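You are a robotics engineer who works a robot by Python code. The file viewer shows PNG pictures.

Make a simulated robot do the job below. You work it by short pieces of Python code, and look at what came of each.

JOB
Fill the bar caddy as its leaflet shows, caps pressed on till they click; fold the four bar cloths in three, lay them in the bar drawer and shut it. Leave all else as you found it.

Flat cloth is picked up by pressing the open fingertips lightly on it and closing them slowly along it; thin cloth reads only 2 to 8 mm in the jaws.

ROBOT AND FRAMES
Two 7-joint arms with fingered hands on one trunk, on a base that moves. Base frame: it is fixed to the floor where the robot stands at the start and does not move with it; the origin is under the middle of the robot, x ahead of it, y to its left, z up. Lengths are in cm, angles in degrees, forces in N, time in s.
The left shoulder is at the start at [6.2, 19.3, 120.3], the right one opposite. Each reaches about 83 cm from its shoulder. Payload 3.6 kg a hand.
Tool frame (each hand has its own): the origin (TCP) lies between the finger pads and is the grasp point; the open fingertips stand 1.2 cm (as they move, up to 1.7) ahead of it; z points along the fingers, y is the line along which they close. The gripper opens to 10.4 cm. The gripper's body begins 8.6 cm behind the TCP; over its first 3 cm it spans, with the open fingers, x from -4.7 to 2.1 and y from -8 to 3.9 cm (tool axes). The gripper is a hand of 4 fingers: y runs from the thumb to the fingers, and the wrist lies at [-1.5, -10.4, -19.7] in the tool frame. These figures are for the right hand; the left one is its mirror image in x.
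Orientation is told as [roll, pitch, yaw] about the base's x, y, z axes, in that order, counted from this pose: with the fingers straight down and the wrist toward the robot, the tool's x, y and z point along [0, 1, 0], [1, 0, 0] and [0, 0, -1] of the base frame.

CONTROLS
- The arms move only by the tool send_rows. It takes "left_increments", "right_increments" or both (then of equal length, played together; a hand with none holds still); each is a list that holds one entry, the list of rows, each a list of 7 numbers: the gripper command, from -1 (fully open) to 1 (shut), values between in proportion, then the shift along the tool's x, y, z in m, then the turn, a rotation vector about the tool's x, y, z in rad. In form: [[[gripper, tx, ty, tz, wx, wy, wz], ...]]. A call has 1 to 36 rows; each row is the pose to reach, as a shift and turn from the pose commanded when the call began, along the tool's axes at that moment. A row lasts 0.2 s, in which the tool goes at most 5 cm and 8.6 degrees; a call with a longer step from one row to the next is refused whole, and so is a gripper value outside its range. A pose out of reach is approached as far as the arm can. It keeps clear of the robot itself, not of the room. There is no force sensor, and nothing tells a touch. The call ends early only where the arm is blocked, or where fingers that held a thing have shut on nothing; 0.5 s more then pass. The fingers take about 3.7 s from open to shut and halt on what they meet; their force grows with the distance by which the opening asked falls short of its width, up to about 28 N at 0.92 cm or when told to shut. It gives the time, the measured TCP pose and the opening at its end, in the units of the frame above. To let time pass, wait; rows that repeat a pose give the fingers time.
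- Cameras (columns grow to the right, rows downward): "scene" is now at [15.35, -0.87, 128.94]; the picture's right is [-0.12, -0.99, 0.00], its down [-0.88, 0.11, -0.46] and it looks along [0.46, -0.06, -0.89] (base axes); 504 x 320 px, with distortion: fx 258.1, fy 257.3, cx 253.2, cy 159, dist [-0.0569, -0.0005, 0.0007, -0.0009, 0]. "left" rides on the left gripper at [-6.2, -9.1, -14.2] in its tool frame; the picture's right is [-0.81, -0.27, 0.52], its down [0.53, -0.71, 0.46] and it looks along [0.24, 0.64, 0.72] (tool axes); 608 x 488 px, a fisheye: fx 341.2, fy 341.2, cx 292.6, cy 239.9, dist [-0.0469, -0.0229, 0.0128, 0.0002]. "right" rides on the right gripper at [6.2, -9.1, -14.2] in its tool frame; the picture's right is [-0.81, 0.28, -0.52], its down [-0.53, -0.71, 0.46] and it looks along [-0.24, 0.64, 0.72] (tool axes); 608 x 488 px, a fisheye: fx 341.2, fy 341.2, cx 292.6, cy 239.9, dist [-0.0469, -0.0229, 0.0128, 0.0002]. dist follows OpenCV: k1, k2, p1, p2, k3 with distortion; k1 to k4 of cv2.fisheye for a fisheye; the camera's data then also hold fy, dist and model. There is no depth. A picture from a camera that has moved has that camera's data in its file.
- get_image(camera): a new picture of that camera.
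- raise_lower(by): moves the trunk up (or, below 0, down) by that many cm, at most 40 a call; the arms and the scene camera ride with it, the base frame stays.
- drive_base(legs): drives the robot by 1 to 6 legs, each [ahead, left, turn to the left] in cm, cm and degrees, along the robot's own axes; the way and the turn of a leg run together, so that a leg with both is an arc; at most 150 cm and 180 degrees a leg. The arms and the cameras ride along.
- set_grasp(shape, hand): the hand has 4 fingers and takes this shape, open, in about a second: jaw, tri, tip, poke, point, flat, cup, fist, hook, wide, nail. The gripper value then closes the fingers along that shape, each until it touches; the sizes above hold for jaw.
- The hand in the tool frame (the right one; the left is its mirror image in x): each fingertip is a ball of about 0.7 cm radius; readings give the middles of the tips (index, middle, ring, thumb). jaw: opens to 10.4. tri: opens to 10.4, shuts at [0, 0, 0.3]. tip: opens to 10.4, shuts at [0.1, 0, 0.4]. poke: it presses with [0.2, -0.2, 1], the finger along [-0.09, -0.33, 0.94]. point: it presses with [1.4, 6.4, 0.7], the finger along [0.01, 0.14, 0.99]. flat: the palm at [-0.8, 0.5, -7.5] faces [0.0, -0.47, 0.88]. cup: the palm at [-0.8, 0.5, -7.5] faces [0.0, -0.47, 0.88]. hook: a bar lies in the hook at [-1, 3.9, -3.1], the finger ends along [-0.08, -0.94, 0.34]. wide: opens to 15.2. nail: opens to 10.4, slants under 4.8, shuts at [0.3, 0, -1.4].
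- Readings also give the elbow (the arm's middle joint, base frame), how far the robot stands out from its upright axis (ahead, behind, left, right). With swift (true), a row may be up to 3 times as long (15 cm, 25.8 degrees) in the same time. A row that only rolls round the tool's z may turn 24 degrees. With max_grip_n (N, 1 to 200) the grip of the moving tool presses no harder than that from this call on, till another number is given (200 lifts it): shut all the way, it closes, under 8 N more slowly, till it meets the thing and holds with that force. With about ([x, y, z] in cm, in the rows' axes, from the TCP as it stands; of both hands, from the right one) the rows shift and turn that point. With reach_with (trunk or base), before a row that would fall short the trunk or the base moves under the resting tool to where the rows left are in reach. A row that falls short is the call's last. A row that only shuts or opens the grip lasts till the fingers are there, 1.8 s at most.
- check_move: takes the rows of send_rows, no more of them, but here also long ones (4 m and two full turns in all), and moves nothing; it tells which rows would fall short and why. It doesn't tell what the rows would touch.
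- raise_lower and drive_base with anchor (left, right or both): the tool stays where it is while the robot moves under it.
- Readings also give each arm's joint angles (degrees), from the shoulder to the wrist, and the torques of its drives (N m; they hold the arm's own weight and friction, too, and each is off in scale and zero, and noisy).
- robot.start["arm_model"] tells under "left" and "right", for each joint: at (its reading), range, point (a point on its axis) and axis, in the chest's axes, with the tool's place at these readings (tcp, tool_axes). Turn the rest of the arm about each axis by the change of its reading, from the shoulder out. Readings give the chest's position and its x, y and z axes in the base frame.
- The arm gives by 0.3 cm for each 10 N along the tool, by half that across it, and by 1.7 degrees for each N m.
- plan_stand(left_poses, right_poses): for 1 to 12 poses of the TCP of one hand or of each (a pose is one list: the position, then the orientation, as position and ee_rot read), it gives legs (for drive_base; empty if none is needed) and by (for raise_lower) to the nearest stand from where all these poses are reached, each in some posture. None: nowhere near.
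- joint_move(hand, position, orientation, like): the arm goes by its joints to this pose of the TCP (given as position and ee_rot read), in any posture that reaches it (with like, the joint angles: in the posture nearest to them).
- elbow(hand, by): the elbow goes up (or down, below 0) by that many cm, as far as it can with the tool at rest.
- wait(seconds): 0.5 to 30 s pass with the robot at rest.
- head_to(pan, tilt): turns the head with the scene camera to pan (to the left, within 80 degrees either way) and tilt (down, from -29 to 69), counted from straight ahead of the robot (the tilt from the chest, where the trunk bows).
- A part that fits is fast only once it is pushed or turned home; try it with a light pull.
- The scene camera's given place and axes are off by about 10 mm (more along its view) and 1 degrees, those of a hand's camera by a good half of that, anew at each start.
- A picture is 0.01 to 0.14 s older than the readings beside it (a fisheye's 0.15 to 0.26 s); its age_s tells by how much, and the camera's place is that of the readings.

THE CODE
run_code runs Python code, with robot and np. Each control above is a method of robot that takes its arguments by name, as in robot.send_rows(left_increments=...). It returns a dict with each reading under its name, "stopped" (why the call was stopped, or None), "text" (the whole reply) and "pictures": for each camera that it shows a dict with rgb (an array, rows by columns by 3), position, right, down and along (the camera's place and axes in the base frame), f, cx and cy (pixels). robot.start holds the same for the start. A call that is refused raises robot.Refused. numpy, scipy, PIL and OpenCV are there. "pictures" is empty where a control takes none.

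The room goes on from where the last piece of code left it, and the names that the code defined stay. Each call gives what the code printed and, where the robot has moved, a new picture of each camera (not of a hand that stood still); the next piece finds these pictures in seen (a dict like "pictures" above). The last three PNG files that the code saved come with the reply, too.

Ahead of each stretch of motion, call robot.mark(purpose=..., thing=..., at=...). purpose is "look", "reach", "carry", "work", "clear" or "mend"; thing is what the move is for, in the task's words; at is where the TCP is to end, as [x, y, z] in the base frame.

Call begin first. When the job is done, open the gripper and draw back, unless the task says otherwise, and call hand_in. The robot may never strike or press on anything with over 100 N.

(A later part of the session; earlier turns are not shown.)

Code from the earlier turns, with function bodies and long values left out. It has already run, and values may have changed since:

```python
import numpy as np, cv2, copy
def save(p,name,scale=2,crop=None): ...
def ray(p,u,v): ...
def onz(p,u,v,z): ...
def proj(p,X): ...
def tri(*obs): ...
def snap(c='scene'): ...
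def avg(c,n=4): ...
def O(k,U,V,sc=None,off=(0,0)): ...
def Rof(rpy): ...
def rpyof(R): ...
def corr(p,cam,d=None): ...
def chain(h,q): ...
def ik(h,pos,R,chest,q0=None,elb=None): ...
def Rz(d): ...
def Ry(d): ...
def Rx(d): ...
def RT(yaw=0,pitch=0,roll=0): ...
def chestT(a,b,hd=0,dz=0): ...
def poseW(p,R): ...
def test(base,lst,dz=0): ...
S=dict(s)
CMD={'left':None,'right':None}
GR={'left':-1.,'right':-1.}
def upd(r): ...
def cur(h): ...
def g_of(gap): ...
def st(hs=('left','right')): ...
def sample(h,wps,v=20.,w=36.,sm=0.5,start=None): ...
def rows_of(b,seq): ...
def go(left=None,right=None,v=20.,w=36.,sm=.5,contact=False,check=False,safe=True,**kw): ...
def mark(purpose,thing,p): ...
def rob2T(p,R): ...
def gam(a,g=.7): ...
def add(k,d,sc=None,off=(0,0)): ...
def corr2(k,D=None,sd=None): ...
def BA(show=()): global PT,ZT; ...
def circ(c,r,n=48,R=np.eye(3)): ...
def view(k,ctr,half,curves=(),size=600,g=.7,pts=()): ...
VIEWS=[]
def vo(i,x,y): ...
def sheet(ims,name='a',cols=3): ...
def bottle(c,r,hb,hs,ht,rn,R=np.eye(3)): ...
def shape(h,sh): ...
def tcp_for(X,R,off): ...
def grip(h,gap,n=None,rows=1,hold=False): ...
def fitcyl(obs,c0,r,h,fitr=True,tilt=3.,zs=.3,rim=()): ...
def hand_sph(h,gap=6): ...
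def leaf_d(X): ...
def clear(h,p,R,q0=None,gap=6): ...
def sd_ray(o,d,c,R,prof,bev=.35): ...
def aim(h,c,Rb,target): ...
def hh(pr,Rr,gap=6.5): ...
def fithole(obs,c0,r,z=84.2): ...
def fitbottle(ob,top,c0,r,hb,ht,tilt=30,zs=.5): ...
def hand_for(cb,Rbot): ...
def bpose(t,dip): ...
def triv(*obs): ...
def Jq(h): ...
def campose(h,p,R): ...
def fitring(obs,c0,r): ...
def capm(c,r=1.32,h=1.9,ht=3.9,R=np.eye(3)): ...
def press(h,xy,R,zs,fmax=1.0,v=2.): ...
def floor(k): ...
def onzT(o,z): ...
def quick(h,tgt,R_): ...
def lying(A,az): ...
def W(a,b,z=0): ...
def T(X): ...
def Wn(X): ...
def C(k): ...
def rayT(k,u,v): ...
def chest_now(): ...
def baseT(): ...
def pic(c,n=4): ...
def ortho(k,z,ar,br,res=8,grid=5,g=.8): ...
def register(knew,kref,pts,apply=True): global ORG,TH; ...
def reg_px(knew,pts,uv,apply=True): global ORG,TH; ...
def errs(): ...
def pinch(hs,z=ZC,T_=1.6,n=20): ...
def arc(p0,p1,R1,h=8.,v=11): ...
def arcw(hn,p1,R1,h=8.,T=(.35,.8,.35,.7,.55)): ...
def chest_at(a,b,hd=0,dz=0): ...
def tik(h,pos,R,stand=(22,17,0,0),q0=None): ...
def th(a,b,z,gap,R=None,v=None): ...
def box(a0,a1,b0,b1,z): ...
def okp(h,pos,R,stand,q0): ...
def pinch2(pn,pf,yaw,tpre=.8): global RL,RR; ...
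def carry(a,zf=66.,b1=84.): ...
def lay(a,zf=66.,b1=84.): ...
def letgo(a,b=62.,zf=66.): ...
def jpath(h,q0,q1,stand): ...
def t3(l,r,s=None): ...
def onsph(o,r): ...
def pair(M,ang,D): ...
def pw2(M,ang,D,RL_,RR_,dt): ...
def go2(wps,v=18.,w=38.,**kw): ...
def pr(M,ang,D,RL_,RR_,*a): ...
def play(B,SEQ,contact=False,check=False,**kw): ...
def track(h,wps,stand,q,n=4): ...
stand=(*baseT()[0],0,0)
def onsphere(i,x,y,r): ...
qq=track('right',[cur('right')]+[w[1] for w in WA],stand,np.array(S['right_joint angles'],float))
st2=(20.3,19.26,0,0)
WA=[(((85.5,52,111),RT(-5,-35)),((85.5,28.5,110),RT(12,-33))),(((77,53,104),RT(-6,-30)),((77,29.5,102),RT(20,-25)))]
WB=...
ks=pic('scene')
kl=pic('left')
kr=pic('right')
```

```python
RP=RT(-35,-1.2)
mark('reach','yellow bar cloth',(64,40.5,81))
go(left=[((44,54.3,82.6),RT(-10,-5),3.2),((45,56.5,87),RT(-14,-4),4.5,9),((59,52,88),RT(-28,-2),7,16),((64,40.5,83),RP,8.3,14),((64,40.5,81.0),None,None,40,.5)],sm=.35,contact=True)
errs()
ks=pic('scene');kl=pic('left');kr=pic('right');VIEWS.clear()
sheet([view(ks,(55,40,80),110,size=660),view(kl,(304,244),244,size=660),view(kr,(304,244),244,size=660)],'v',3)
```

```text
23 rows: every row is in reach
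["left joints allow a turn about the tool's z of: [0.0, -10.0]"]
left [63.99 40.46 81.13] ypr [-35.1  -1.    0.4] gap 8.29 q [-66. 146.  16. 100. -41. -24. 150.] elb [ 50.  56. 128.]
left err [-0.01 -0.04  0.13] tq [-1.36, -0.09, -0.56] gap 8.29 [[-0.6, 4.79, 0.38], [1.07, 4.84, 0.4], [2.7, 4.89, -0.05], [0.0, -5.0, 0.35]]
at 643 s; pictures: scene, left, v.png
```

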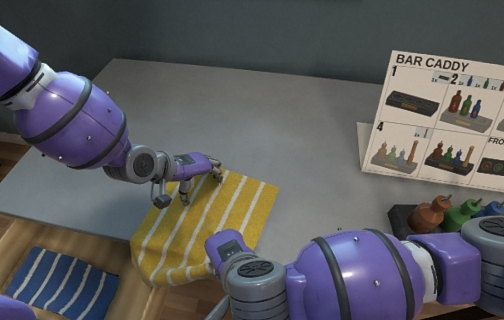

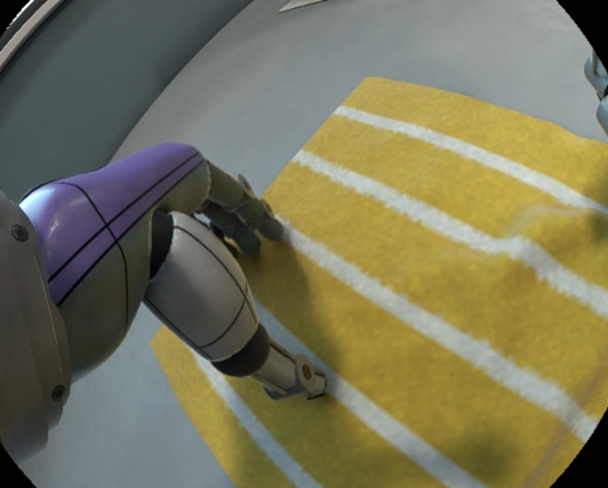

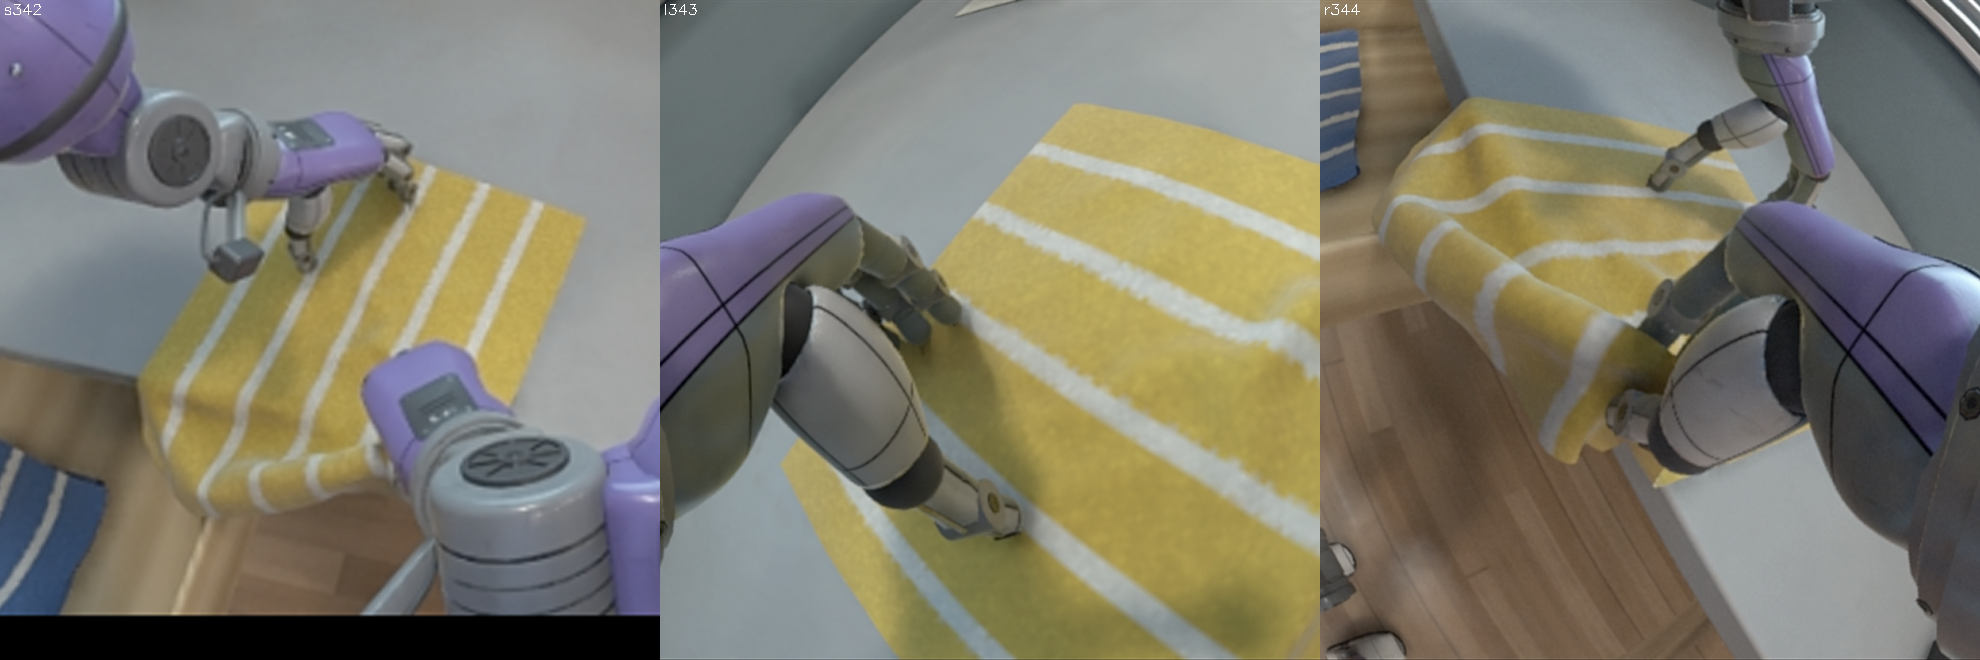

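```python
mark('clear','yellow bar cloth',(51,14,90))
go(right=[((44,29,83),RT(36,0),3.6),((42.5,26,85),RT(42,0),5,8),((44,20,90),RT(58,0),6,14),((51,14,90),RT(80,0),6.7,14)],sm=.35)
ks=pic('scene');kl=pic('left');kr=pic('right');VIEWS.clear()
sheet([view(ks,(52,40,78),80,size=980),view(kr,(50,40,78),150,size=980)],'v',2)
for p,y in (((76,39),-35),((76,39),-50),((72,40),-35),((76,42),-20),((72,36),-50)):
    print(p,y,go(left=[((*p,81.0),RT(y,-1.2),None,7)],check=True))
```

```text
17 rows: every row is in reach
["right joints allow a turn about the tool's z of: [100.0, -10.0]"]
right [51.07 14.01 90.07] ypr [80.1  0.1  0.2] gap 6.64 q [ 107.   45. -130.  126.   53.  -22.   18.] elb [ 47. -20. 126.]
12 rows: left hand would fall short: row 3, 4, 5, 6, 7, 8, 9, 10, 11, 12 (row 3: joint 1, 2 at its end (1 is at the shoulder); short by 0.9 cm and 0.0 degrees; another posture of the arm reaches the last pose; with reach_with the robot looks for a place from which the rows are in reach)
(76, 39) -35 False
12 rows: left hand would fall short: row 3, 4, 5, 6, 7, 8, 9, 10, 11, 12 (row 3: joint 1, 2 at its end (1 is at the shoulder); short by 0.9 cm and 1.0 degrees; another posture of the arm reaches the last pose; with reach_with the robot looks for a place from which the rows are in reach)
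(76, 39) -50 False
9 rows: left hand would fall short: row 3, 4, 5, 6, 7, 8, 9 (row 3: joint 1, 2 at its end (1 is at the shoulder); short by 0.7 cm and 0.0 degrees; another posture of the arm reaches the last pose; with reach_with the robot looks for a place from which the rows are in reach)
(72, 40) -35 False
12 rows: left hand would fall short: row 4, 5, 6, 7, 8, 9, 10, 11, 12 (row 4: joint 1, 2 at its end (1 is at the shoulder); short by 1.4 cm and 2.0 degrees; another posture of the arm reaches the last pose; with reach_with the robot looks for a place from which the rows are in reach)
(76, 42) -20 False
10 rows: left hand would fall short: row 3, 4, 5, 6, 7, 8, 9, 10 (row 3: joint 1, 2 at its end (1 is at the shoulder); short by 1.0 cm and 2.0 degrees; another posture of the arm reaches the last pose; with reach_with the robot looks for a place from which the rows are in reach)
(72, 36) -50 False
at 647 s; pictures: scene, right, left, v.png
```

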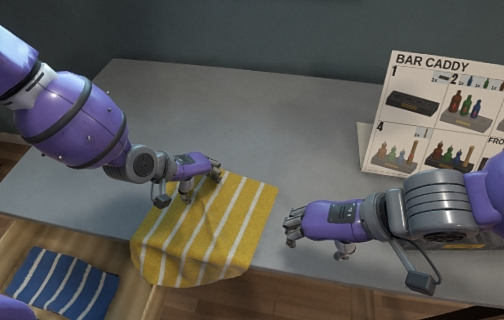

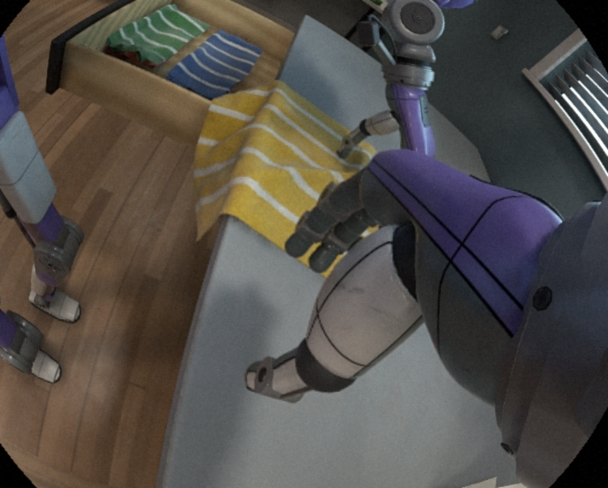

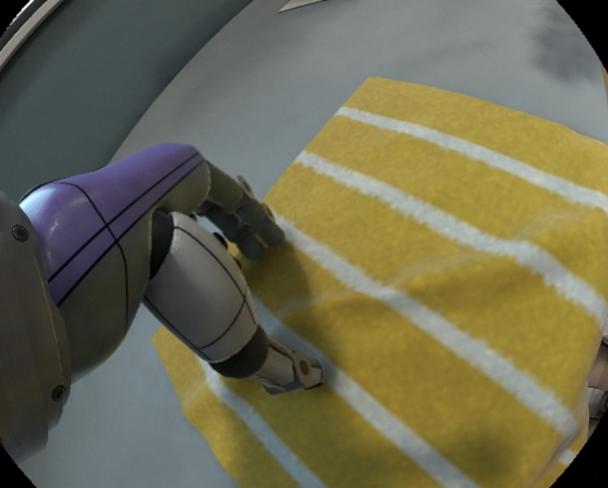

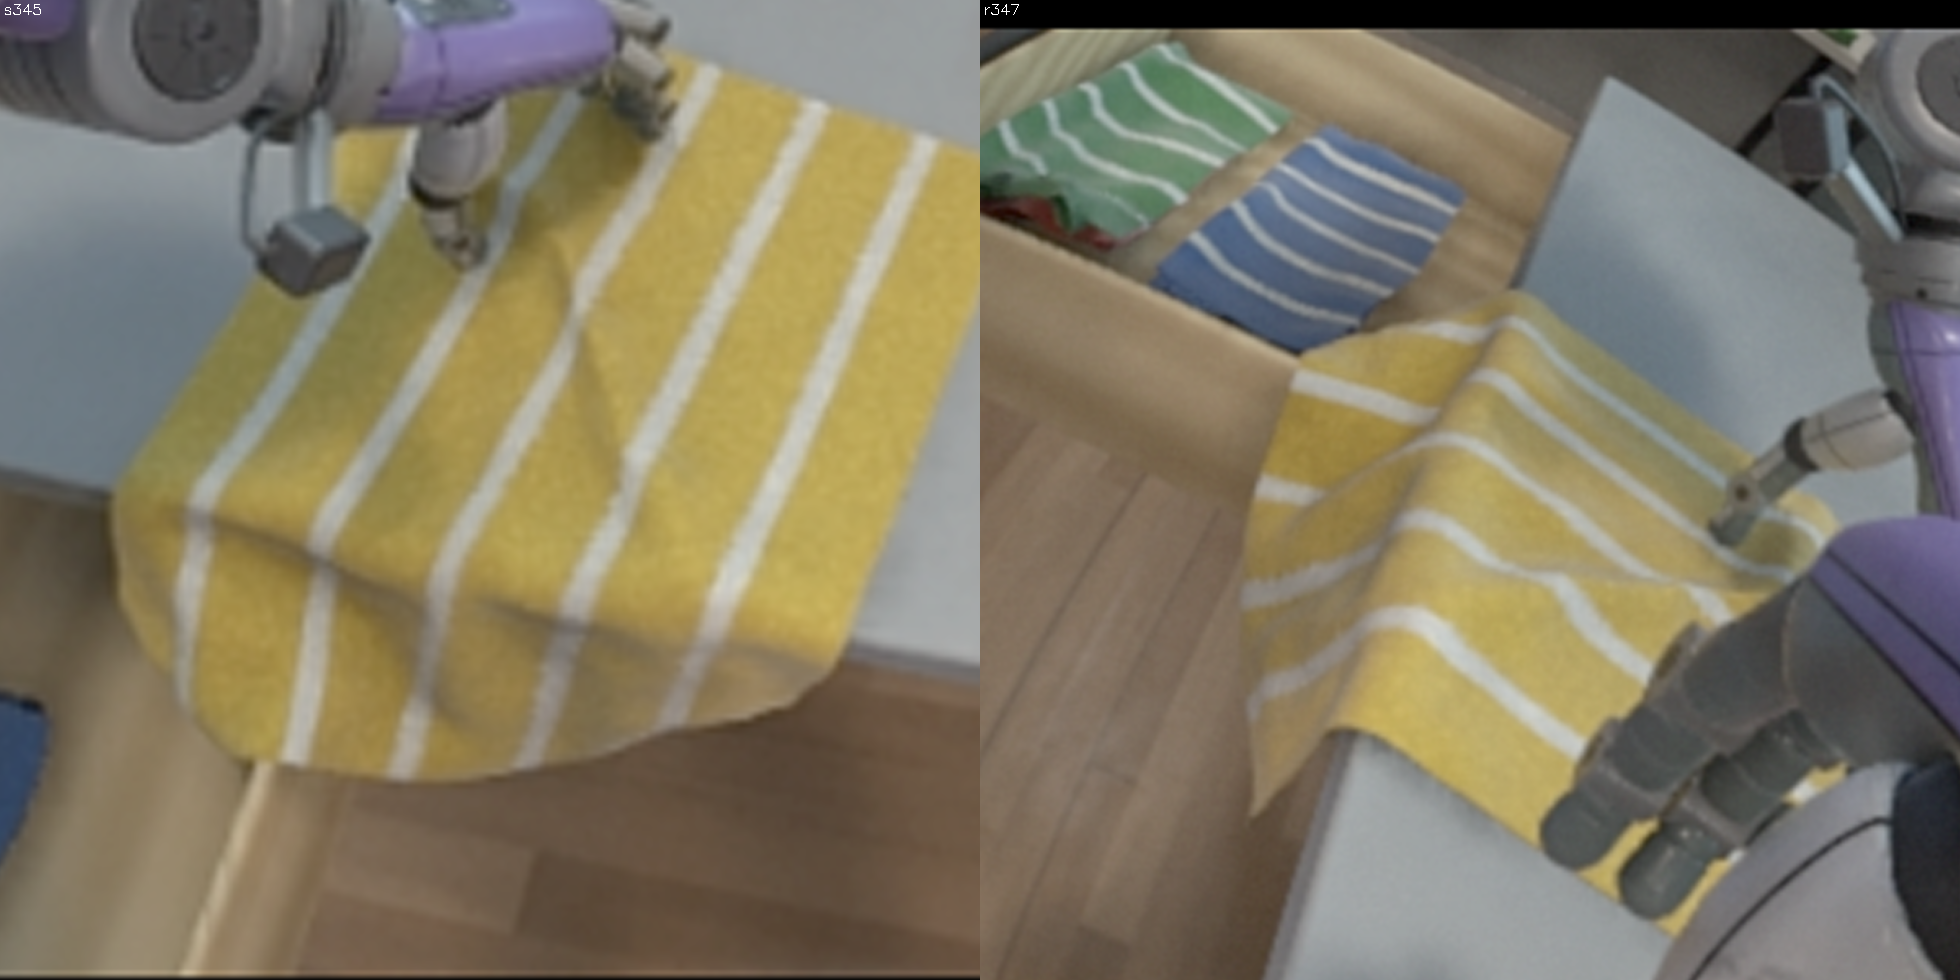

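```python
st();stand=(*baseT()[0],0,0)
def rp(a,b,y,v=None,z=81.02): return ((a,b,z),RT(y,-1.2),None,v)
for y0 in (125,112):
    R_=[((56,27,86),RT(y0-12,-1),7.5,14),((57,31,82.6),RT(y0,-1.2),None,12),((57,31,81.02),None,None,40,.5),rp(72,29,y0-10,8),rp(73,27,y0-25,8),rp(69,24,y0-43,8),rp(63,21,y0-63,8),rp(57.6,19.6,y0-80,8)]
    print(y0,go(right=R_,check=True,w=22))
    track('right',[cur('right')]+[(w[0],w[1]) for w in R_ if w[1] is not None],stand,np.array(S['right_joint angles'],float))
print(go(left=[((64,41,85),None,None,8),((60,50,92),RT(-35,-2),None,12)],check=True))
print(go(left=[((64,41,85),None,None,8),((59,52,90),RT(-28,-2),None,12),((50,57,92),RT(-20,-4),None,12)],check=True))
```

```text
left [63.99 40.45 81.14] ypr [-35.1  -0.9   0.4] gap 7.1 q [-66. 146.  16. 100. -41. -24. 150.] elb [ 50.  56. 128.]
right [51.07 14.01 90.07] ypr [80.1  0.1  0.2] gap 6.64 q [ 107.   45. -130.  126.   53.  -22.   18.] elb [ 47. -20. 126.]
41 rows: right hand would fall short: row 19, 20, 21, 22, 23, 24 (row 19: the arm is stretched; short by 2.2 cm and 1.0 degrees; another posture of the arm reaches the last pose; with reach_with the robot looks for a place from which the rows are in reach)
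125 False
[56. 27. 86.] e 0.0 marg 0(j3) q [ 114.   -1. -147.   88.   11.   22.   65.] elb [ 55.   2. 129.] wr [ 62.  18. 106.]
[57. 31. 83.] e 0.0 marg 0(j3) q [ 104.  -10. -147.   67.    3.   37.   66.] elb [ 54.   7. 124.] wr [ 64.  23. 102.]
[72. 29. 81.] e 2.6 marg 0(j3) q [  88.  -15. -147.   19.   -1.   58.   71.] elb [ 51.   9. 115.] wr [ 74.  20. 102.]
[73. 27. 81.] e 1.0 marg 1(j3) q [  87.  -11. -146.   19.    3.   53.   78.] elb [ 51.   7. 115.] wr [ 75.  16. 101.]
[69. 24. 81.] e 0.0 marg 3(j3) q [ 101.    3. -144.   63.    8.   20.   83.] elb [ 54.  -0. 122.] wr [ 69.  13. 101.]
[63. 21. 81.] e 0.0 marg 8(j3) q [ 102.   16. -139.   92.   10.  -13.   86.] elb [ 54.  -7. 123.] wr [ 59.  11. 101.]
[58. 20. 81.] e 0.0 marg 14(j3) q [  96.   23. -133.  109.    7.  -39.   94.] elb [ 52. -11. 120.] wr [ 51.  11. 101.]
39 rows: right hand would fall short: row 19, 20 (row 19: the arm is stretched; short by 0.4 cm and 0.0 degrees; another posture of the arm reaches the last pose; with reach_with the robot looks for a place from which the rows are in reach)
112 False
[56. 27. 86.] e 0.0 marg 0(j3) q [ 115.    1. -147.   94.   30.   11.   56.] elb [ 55.   1. 129.] wr [ 59.  17. 106.]
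[57. 31. 83.] e 0.0 marg 0(j3) q [ 106.   -8. -147.   75.   10.   24.   69.] elb [ 54.   5. 125.] wr [ 62.  21. 102.]
[72. 29. 81.] e 1.1 marg 1(j3) q [  88.  -13. -146.   21.    2.   52.   78.] elb [ 51.   8. 115.] wr [ 74.  18. 101.]
[73. 27. 81.] e 0.7 marg 1(j3) q [  82.  -14. -146.    7.    2.   55.   88.] elb [ 50.   9. 112.] wr [ 75.  16. 100.]
[69. 24. 81.] e 5.9 marg 1(j3) q [  80.  -14. -146.    7.   -4.   52.  107.] elb [ 49.   9. 112.] wr [74. 16. 99.]
[63. 21. 81.] e 12.2 marg 0(j3) q [  78.  -14. -147.    7.  -12.   52.  130.] elb [ 49.   9. 111.] wr [73. 16. 98.]
[58. 20. 81.] e 17.1 marg 0(j3) q [  77.  -14. -147.    7.  -10.   52.  149.] elb [ 48.   9. 110.] wr [72. 16. 96.]
11 rows: every row is in reach
True
15 rows: every row is in reach
True
at 647 s; pictures: scene
```

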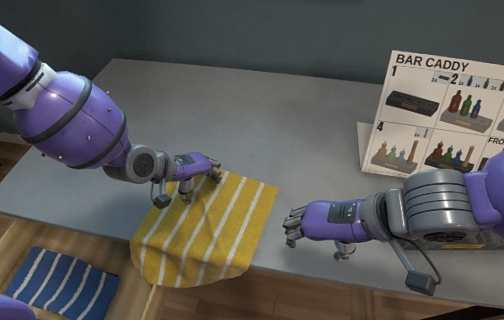

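```python
GR['left']=g_of(7.1)
mark('work','yellow bar cloth',(70.5,29,81))
R_=[((55.5,26,86),RT(98,-1),7.2,14),((56.5,30.2,82.6),RT(105,-1.2),None,10),((56.5,30.2,81.02),None,None,40,.5),(None,None,None,None,.7),rp(70.5,29,95,7)]
L_=[(None,None,None,None,2.0),((64,41,85),None,None,10),((59,52,90),RT(-28,-2),None,14),((54,56,94),RT(-22,-4),None,14)]
print(go(right=R_+[rp(71,27,80,8),rp(68,24,62,8),rp(63,21,42,8),rp(57.6,19.6,25,8)],left=L_,check=True,w=22))
go(right=R_,left=L_,contact=True,sm=.3)
errs()
ks=pic('scene');kl=pic('left');kr=pic('right');VIEWS.clear()
sheet([ortho(ks,80,(40,95),(5,65),15),ortho(kl,80,(40,95),(5,65),15)],'o',2)
```

```text
42 rows: every row is in reach
True
26 rows: every row is in reach
STOPPED: stopped in row 13 (left hand): the held thing left the tool; the commanded pose is now the measured one
["left joints allow a turn about the tool's z of: [10.0, -60.0]", "right joints allow a turn about the tool's z of: [10.0, -80.0]", 'stopped in row 13 (left hand): the held thing left the tool; the commanded pose is now the measured one']
left [63.66 41.45 84.69] ypr [-35.1  -1.1   0.3] gap 7.17 q [-60. 139.  17. 106. -35. -19. 140.] elb [ 48.  58. 130.]
right [56.57 30.29 81.27] ypr [105.2  -0.6  -0.2] gap 7.21 q [  87.   10. -115.   80.  108.  -30.  -53.] elb [ 53.  -3. 116.]
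Traceback (most recent call last):
  File "code233", line 6, in <module>
    go(right=R_,left=L_,contact=True,sm=.3)
    ~~^^^^^^^^^^^^^^^^^^^^^^^^^^^^^^^^^^^^^
  File "code12", line 68, in go
    ok=play(B,SEQ,contact,**kw);st(list(SEQ));return ok
  File "code193", line 9, in play
    st();raise RuntimeError('stopped')
         ^^^^^^^^^^^^^^^^^^^^^^^^^^^^^
RuntimeError: stopped
at 650 s; pictures: scene, right, left
```

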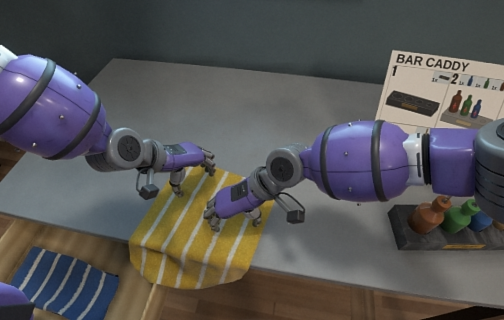

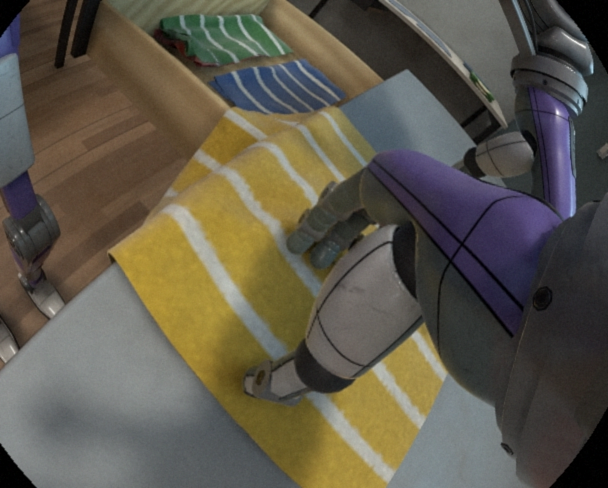

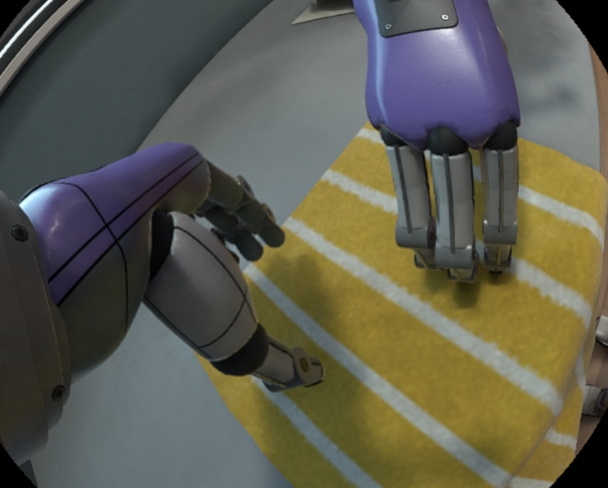

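```python
CMD['left']=None;CMD['right']=None;GR['left']=g_of(7.2);GR['right']=g_of(7.2)
R_=[((56.6,30.3,81.05),RT(105,-1.2),None,40,.7),rp(70.5,29,95,7,81.04)]
L_=[((59,52,90),RT(-28,-2),None,14),((54,56,94),RT(-22,-4),None,14)]
go(right=R_,left=L_,contact=True,sm=.3)
errs()
ks=pic('scene');kl=pic('left');kr=pic('right');VIEWS.clear()
sheet([ortho(ks,80,(40,95),(5,65),15),ortho(kl,80,(40,95),(5,65),15)],'o',2)
```

```text
15 rows: every row is in reach
["left joints allow a turn about the tool's z of: [350.0, -130.0]", "right joints allow a turn about the tool's z of: [20.0, 0.0]"]
right off by [-0.12  0.06  0.24]
left [53.86 56.03 93.97] ypr [-22.2  -4.1   0.2] gap 7.29 q [  2. 113. -37. 123. -49.  -9. 138.] elb [ 28.  68. 137.]
right [70.38 29.06 81.28] ypr [94.8 -1.   0.6] gap 7.53 q [ 80.  -2. -97.  35. 121. -50. -77.] elb [ 51.   4. 113.]
left err [-0.14  0.03 -0.03] tq [-0.68, -0.01, -0.56] gap 7.29 [[-0.54, 4.19, 0.4], [1.09, 4.3, 0.34], [2.8, 4.25, 0.04], [0.04, -4.38, 0.29]]
right err [-0.12  0.06  0.24] tq [-0.12, -0.22, 0.59] gap 7.53 [[0.66, 4.23, 0.35], [-1.09, 4.35, 0.43], [-2.81, 4.28, 0.01], [-0.03, -4.5, 0.3]]
at 655 s; pictures: scene, right, left, o.png
```

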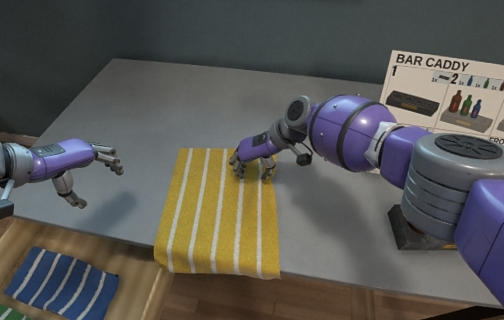

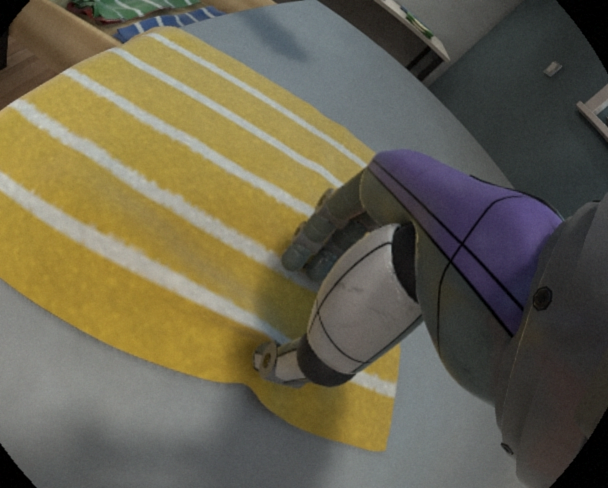

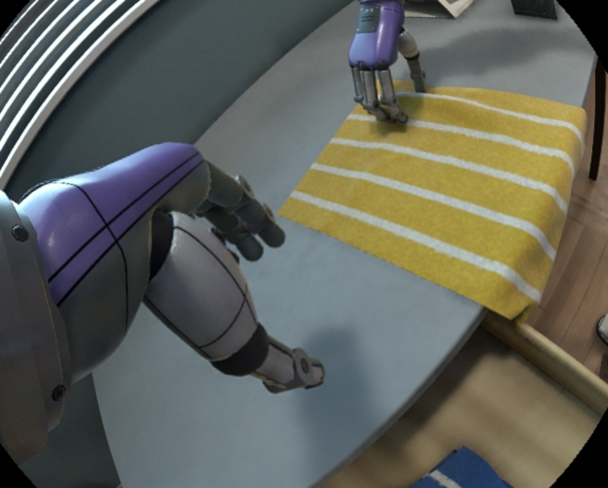

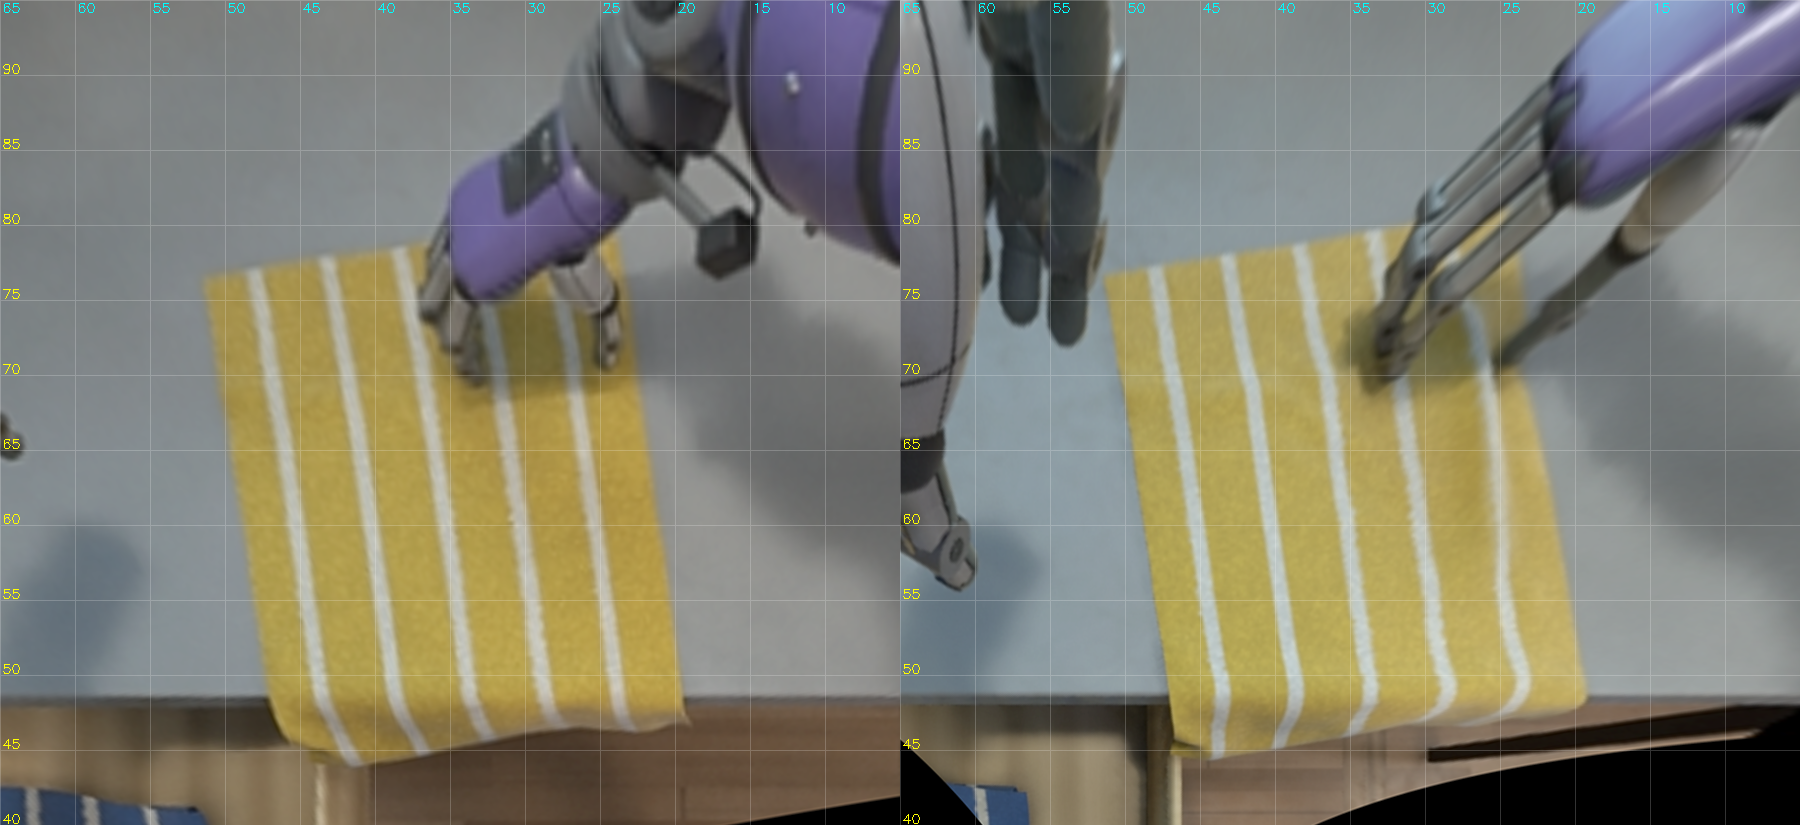

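```python
def go_retry(**kw):
    try: return go(**kw)
    except RuntimeError as ex:
        if 'stopped' not in str(ex) or 'left the tool' not in str(S.get('stopped')): raise
        for h in('left','right'):
            CMD[h]=None
            if kw.get(h): 
                p=cur(h)[0];wp=kw[h];i=0
                while i<len(wp)-1 and (wp[i][0] is None or wp[i][0][2]<p[2]+.5): i+=1
                kw[h]=wp[i:]
        return go(**kw)
mark('clear','yellow bar cloth',(52,11,90))
go_retry(right=[((70,28.5,84.5),RT(94,-1),8.2,9),((61,18,89),RT(86,0),7,16),((52,10,90),RT(80,0),6.7,16)],sm=.4)
stand=(*baseT()[0],0,0)
q,e,_=ik('left',np.array((61,36,87.)),RT(4,-1.2),chest_at(*stand),[40,40,-35,110,40,-65,20]);print(q,e)
jpath('left',S['left_joint angles'],q,stand)
track('left',[((61,36,87),RT(4,-1.2)),((62,35,81),RT(4,-1.2)),((72,34,81),RT(-5,-1.2)),((73,31,81),RT(-35,-1.2)),((70,27,81),RT(-65,-1.2)),((64.7,23.5,81),RT(-97,-1.2)),((75,19,81),RT(-90,-1.2))],stand,q)
```

```text
13 rows: every row is in reach
["right joints allow a turn about the tool's z of: [140.0, 0.0]"]
right [52.    9.99 89.91] ypr [80.  -0.4  0. ] gap 6.81 q [ 102.   55. -123.  125.   70.  -25.   -8.] elb [ 43. -24. 124.]
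[ 21.86  36.49 -31.47 123.59   6.74 -78.74  47.83] 7.707774410713345e-05
0.0 [54. 56. 94.] low 92.6 elb [ 29.  68. 137.] wr [ 44.  61. 113.]
0.1 [57. 54. 94.] low 91.9 elb [ 27.  69. 133.] wr [ 44.  60. 111.]
0.2 [60. 53. 94.] low 91.4 elb [ 26.  69. 129.] wr [ 44.  58. 109.]
0.3 [62. 52. 94.] low 90.9 elb [ 26.  69. 125.] wr [ 44.  56. 107.]
0.4 [63. 52. 93.] low 90.3 elb [ 25.  69. 121.] wr [ 45.  54. 106.]
0.5 [64. 51. 92.] low 89.4 elb [ 25.  68. 117.] wr [ 46.  51. 105.]
0.6 [64. 49. 91.] low 88.3 elb [ 26.  66. 113.] wr [ 47.  48. 105.]
0.7 [64. 47. 90.] low 87.1 elb [ 26.  64. 110.] wr [ 47.  46. 104.]
0.8 [63. 44. 88.] low 86.2 elb [ 27.  62. 107.] wr [ 48.  43. 105.]
0.9 [62. 40. 87.] low 85.7 elb [ 28.  59. 104.] wr [ 49.  40. 105.]
1.0 [61. 36. 87.] low 85.9 elb [ 29.  56. 102.] wr [ 50.  37. 106.]
[62. 35. 81.] e 0.0 marg 32(j4) q [ 21.  32. -35. 112.   1. -69.  49.] elb [ 28.  54. 100.] wr [ 51.  36. 100.]
[72. 34. 81.] e 0.0 marg 51(j2) q [ 38.  28. -38.  91.  15. -60.  34.] elb [ 36.  51. 102.] wr [ 61.  36. 100.]
[73. 31. 81.] e 0.0 marg 54(j2) q [ 48.  31. -47.  82.  45. -48.  -2.] elb [ 40.  52. 104.] wr [ 65.  38. 100.]
[70. 27. 81.] e 0.0 marg 52(j2) q [ 53.  29. -52.  77.  70. -53. -40.] elb [ 42.  52. 106.] wr [ 67.  37. 100.]
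[65. 24. 81.] e 0.0 marg 48(j6) q [ 56.  26. -56.  74.  82. -67. -69.] elb [ 44.  50. 106.] wr [ 68.  34. 100.]
[75. 19. 81.] e 0.0 marg 24(j4) q [ 72.   2. -53.  26.  85. -65. -86.] elb [ 50.  37. 111.] wr [ 76.  30. 100.]
at 658 s; pictures: scene, right
```

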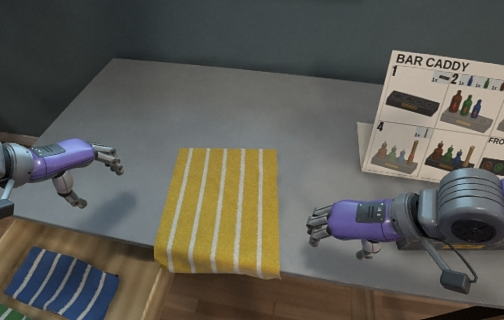

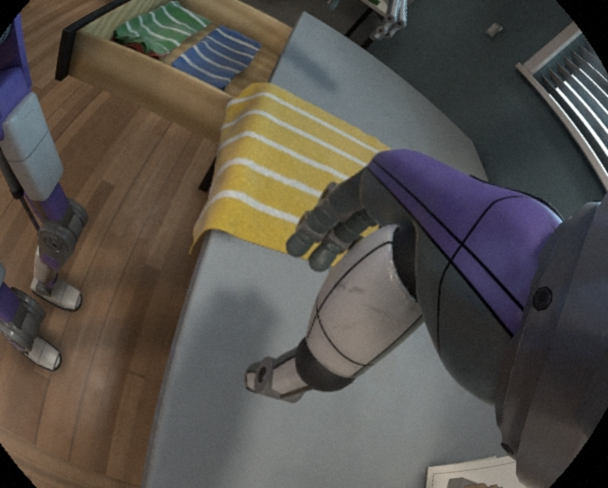

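```python
mark('reach','yellow bar cloth',(62,35,81))
pw=poseW((61.5,35.5,86),RT(6,-1.2))
upd(robot.joint_move(hand='left',position=pw[:3],orientation=pw[3:],like=[24,40,-35,120,12,-74,45]));CMD['left']=None;st(['left'])
mark('work','yellow bar cloth',(73,33,81))
go(left=[((62,35,82.3),RT(6,-1.2),8.6,8),((62,35,81.0),None,None,40,.5),(None,None,None,None,.2),rp(71,35,0,6,81.0),rp(73,33,-15,6,81.0)],w=18,contact=True,sm=.3)
errs()
ks=pic('scene');kl=pic('left');kr=pic('right');VIEWS.clear()
sheet([ortho(ks,80,(40,100),(5,65),14),ortho(kr,80,(40,100),(5,65),14)],'o',2)
```

```text
left [61.52 35.54 86.  ] ypr [ 6.2 -1.3 -0.1] gap 7.29 q [ 23.  34. -34. 121.   4. -79.  50.] elb [ 29.  55. 101.]
20 rows: every row is in reach
["left joints allow a turn about the tool's z of: [90.0, -130.0]"]
left [72.91 32.98 81.11] ypr [-15.1  -0.8   0.2] gap 7.97 q [ 43.  29. -42.  87.  24. -55.  24.] elb [ 38.  52. 103.]
left err [-0.09 -0.02  0.11] tq [5.15, 0.04, 0.42] gap 7.97 [[-0.66, 4.77, 0.41], [1.09, 4.59, 0.43], [2.8, 4.24, 0.07], [-0.07, -4.88, 0.26]]
at 666 s; pictures: scene, left, o.png
```

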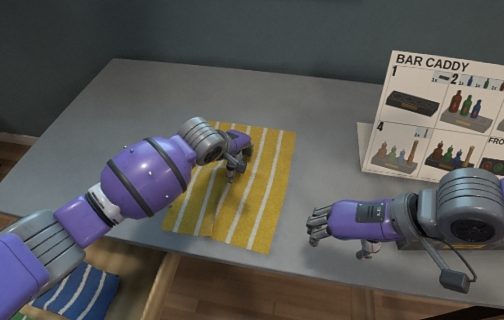

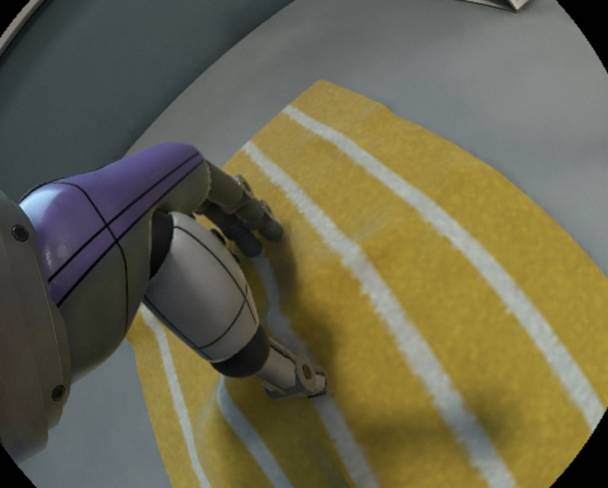

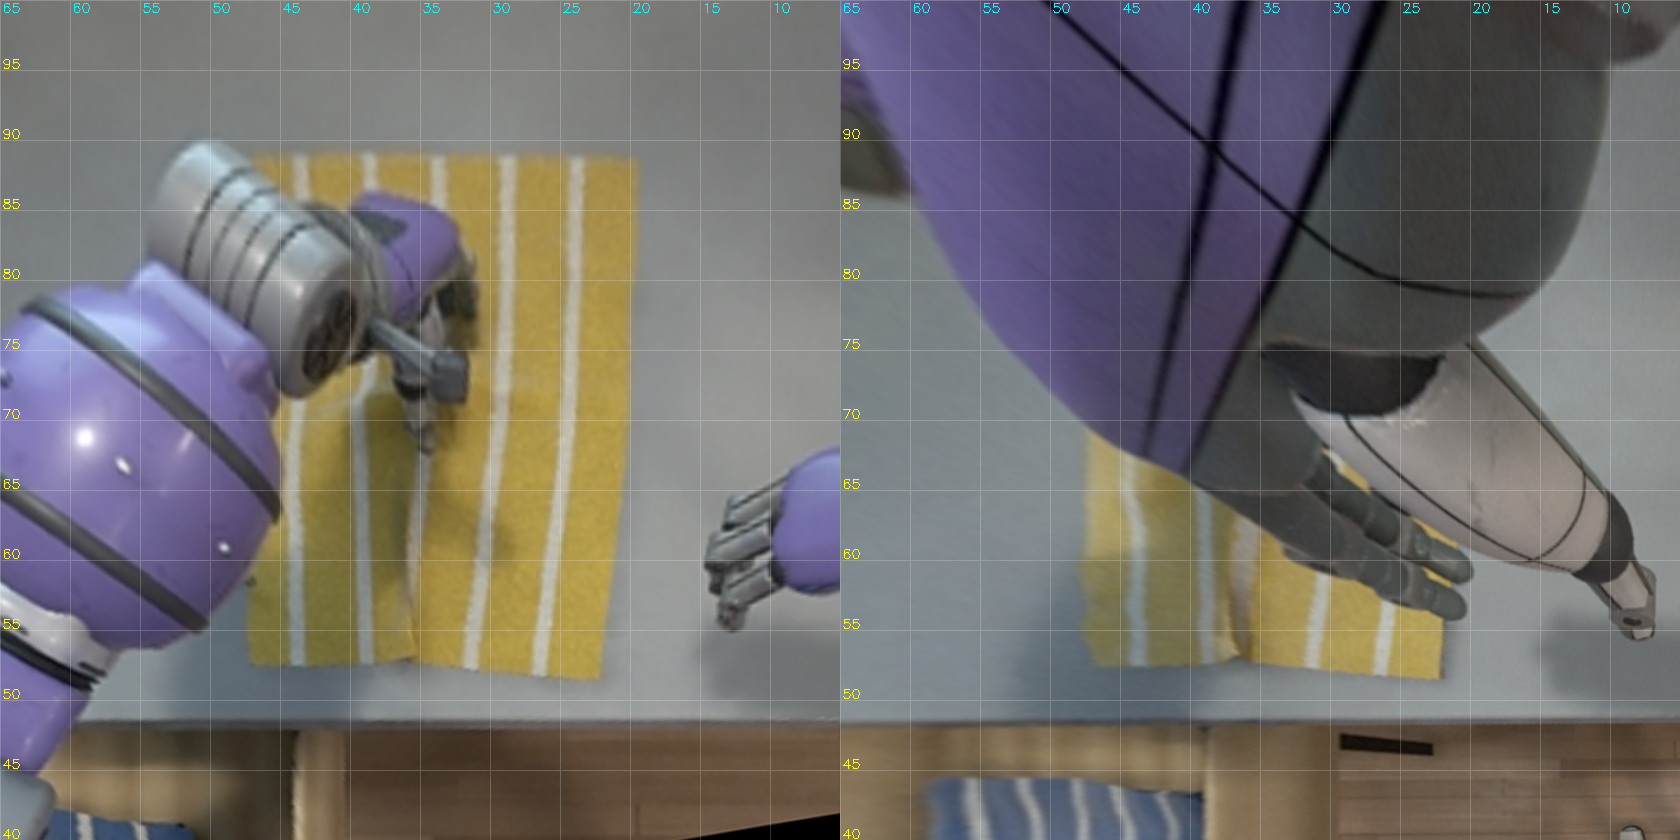

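```python
mark('work','yellow bar cloth',(64.5,21.8,81))
go(left=[rp(74.5,30,-38,6,81.0),rp(73,26.5,-60,6,81.0)],w=20,contact=True,sm=.3)
errs()
ks=pic('scene');kl=pic('left');kr=pic('right');VIEWS.clear()
sheet([ortho(ks,80,(40,100),(0,60),14),ortho(kl,80,(40,100),(0,60),14)],'o',2)
```

```text
13 rows: every row is in reach
["left joints allow a turn about the tool's z of: [40.0, -150.0]"]
left [72.95 26.41 81.11] ypr [-60.1  -0.9  -0.1] gap 7.89 q [ 56.  25. -53.  70.  68. -51. -37.] elb [ 44.  50. 106.]
left err [-0.05 -0.09  0.11] tq [5.68, 0.38, 0.17] gap 7.89 [[-0.66, 4.77, 0.41], [1.12, 4.42, 0.4], [2.8, 4.14, 0.08], [-0.07, -4.88, 0.26]]
at 669 s; pictures: scene, left, o.png
```

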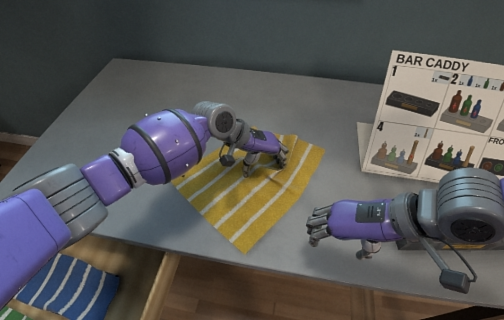

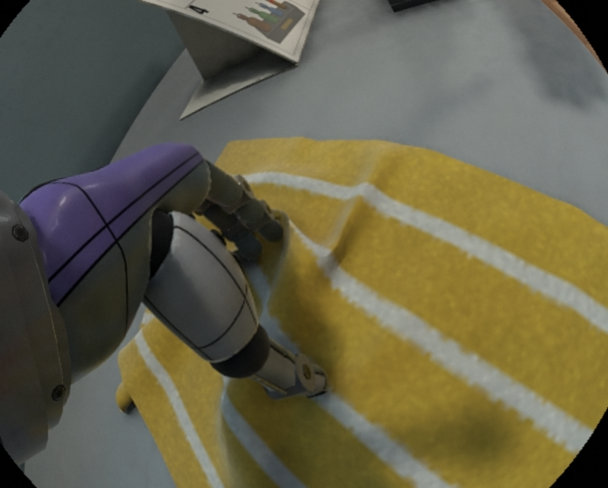

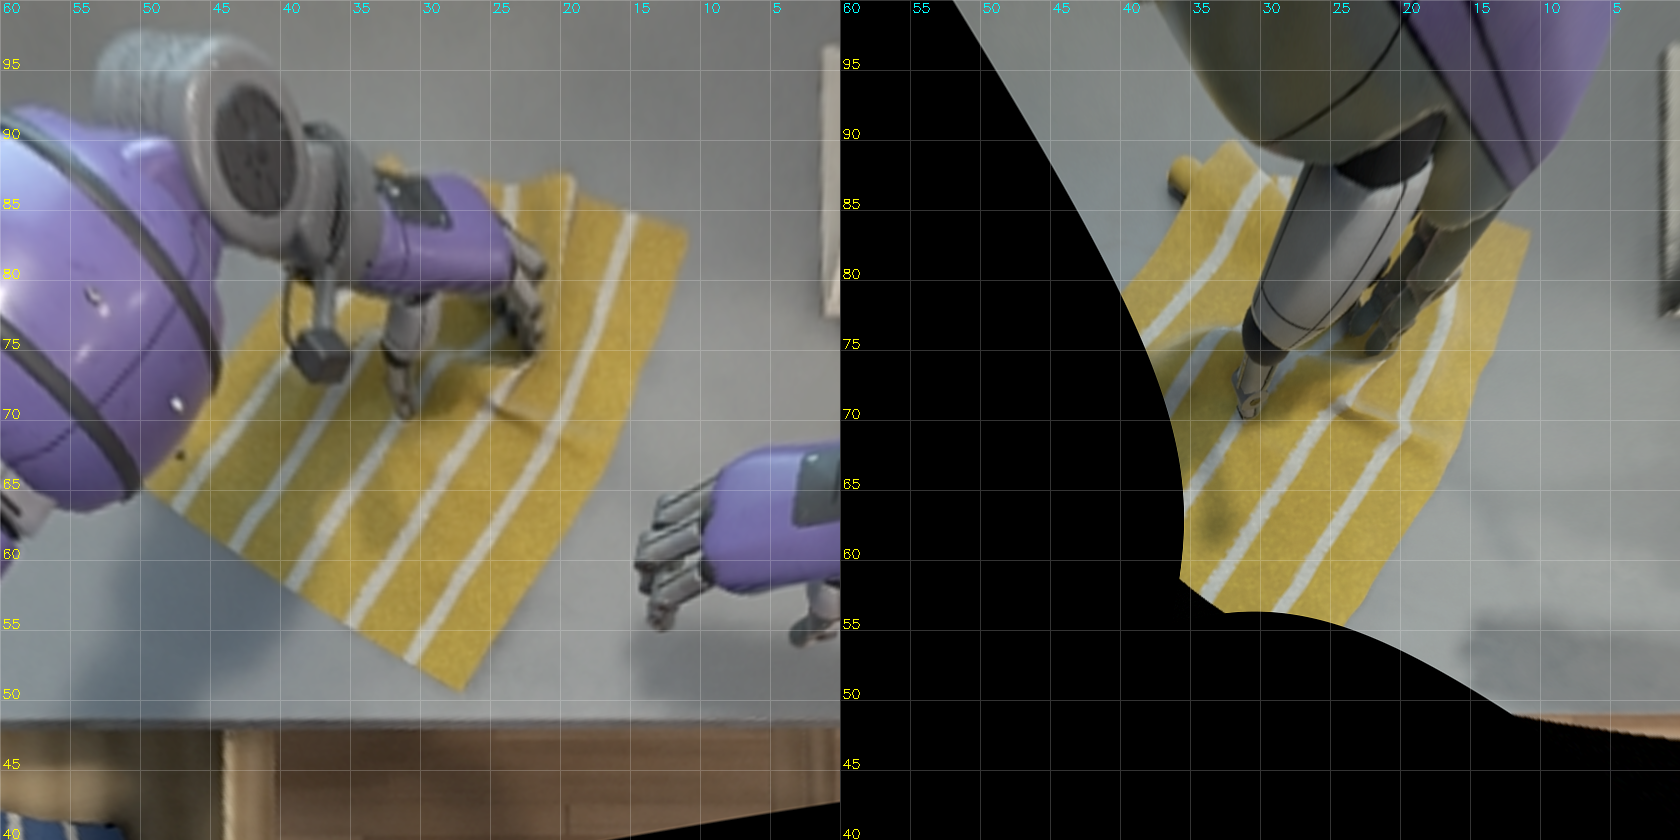

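```python
VIEWS.clear()
sheet([view(kl,(165,370),90,size=660,g=.7),view(ks,(82,28,80),50,size=660),view(kr,(82,30,80),120,size=660)],'v',3)
```

```text
at 669 s; pictures: v.png
```

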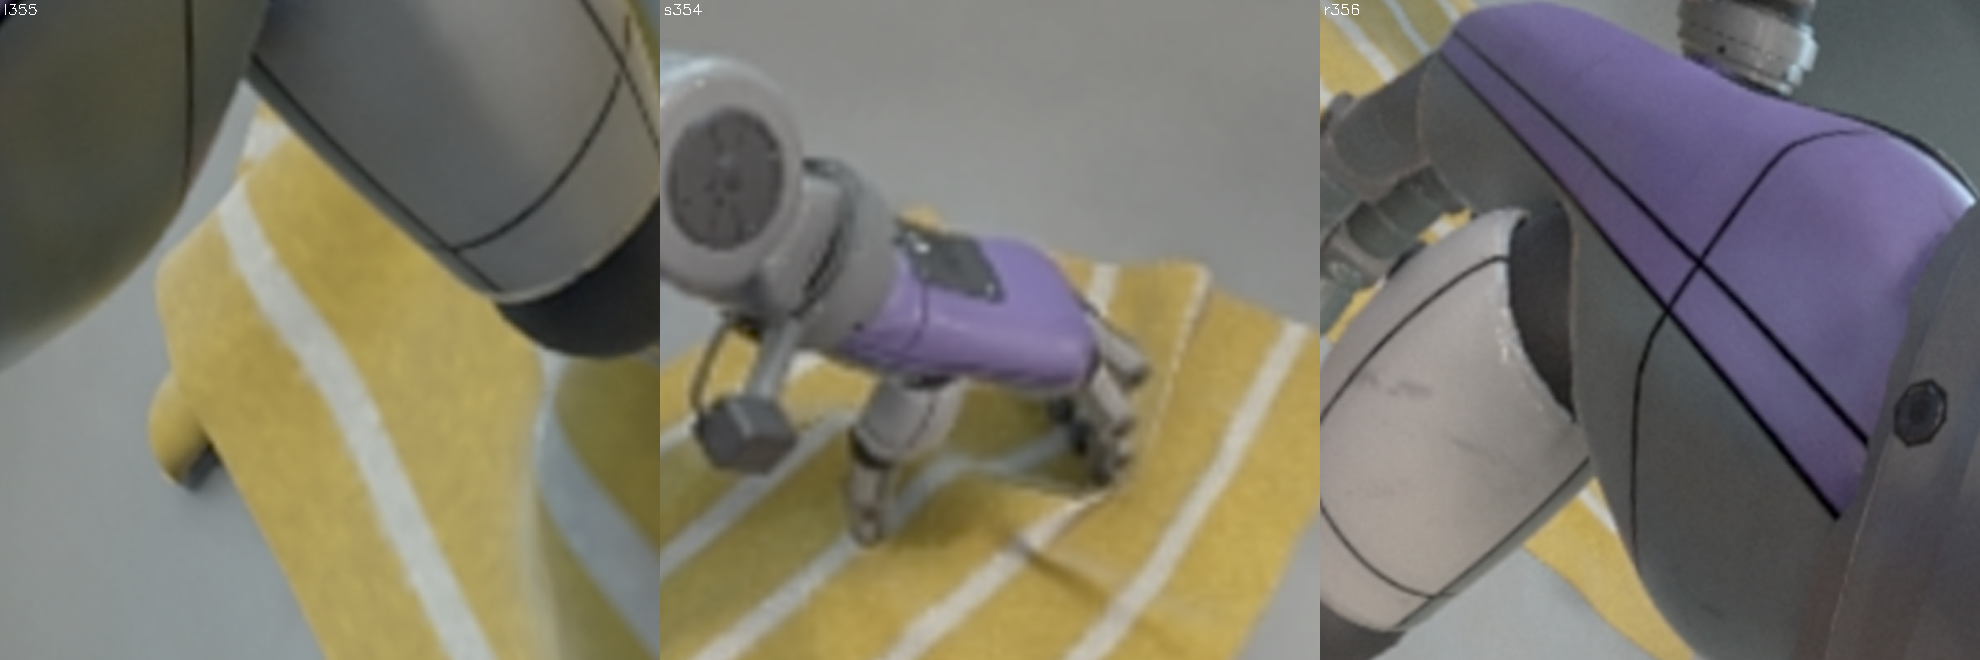

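```python
mark('mend','yellow bar cloth',(65.5,31,81))
go(left=[rp(65.5,31,-50,6,81.02)],w=20,contact=True,sm=.3)
errs()
ks=pic('scene');kl=pic('left');kr=pic('right');VIEWS.clear()
sheet([ortho(ks,80,(40,100),(0,60),14),ortho(kl,80,(40,100),(0,60),14)],'o',2)
```

```text
9 rows: every row is in reach
["left joints allow a turn about the tool's z of: [160.0, -220.0]"]
left [65.47 30.9  81.15] ypr [-50.5  -0.8  -0.1] gap 6.27 q [ 44.  40. -52.  95.  55. -47. -13.] elb [ 37.  57. 106.]
left err [-0.03 -0.1   0.13] tq [4.27, 0.31, 0.11] gap 6.27 [[-0.65, 4.01, 0.37], [1.12, 3.84, 0.42], [2.79, 3.43, 0.09], [0.08, -3.97, 0.18]]
at 671 s; pictures: scene, left, o.png
```

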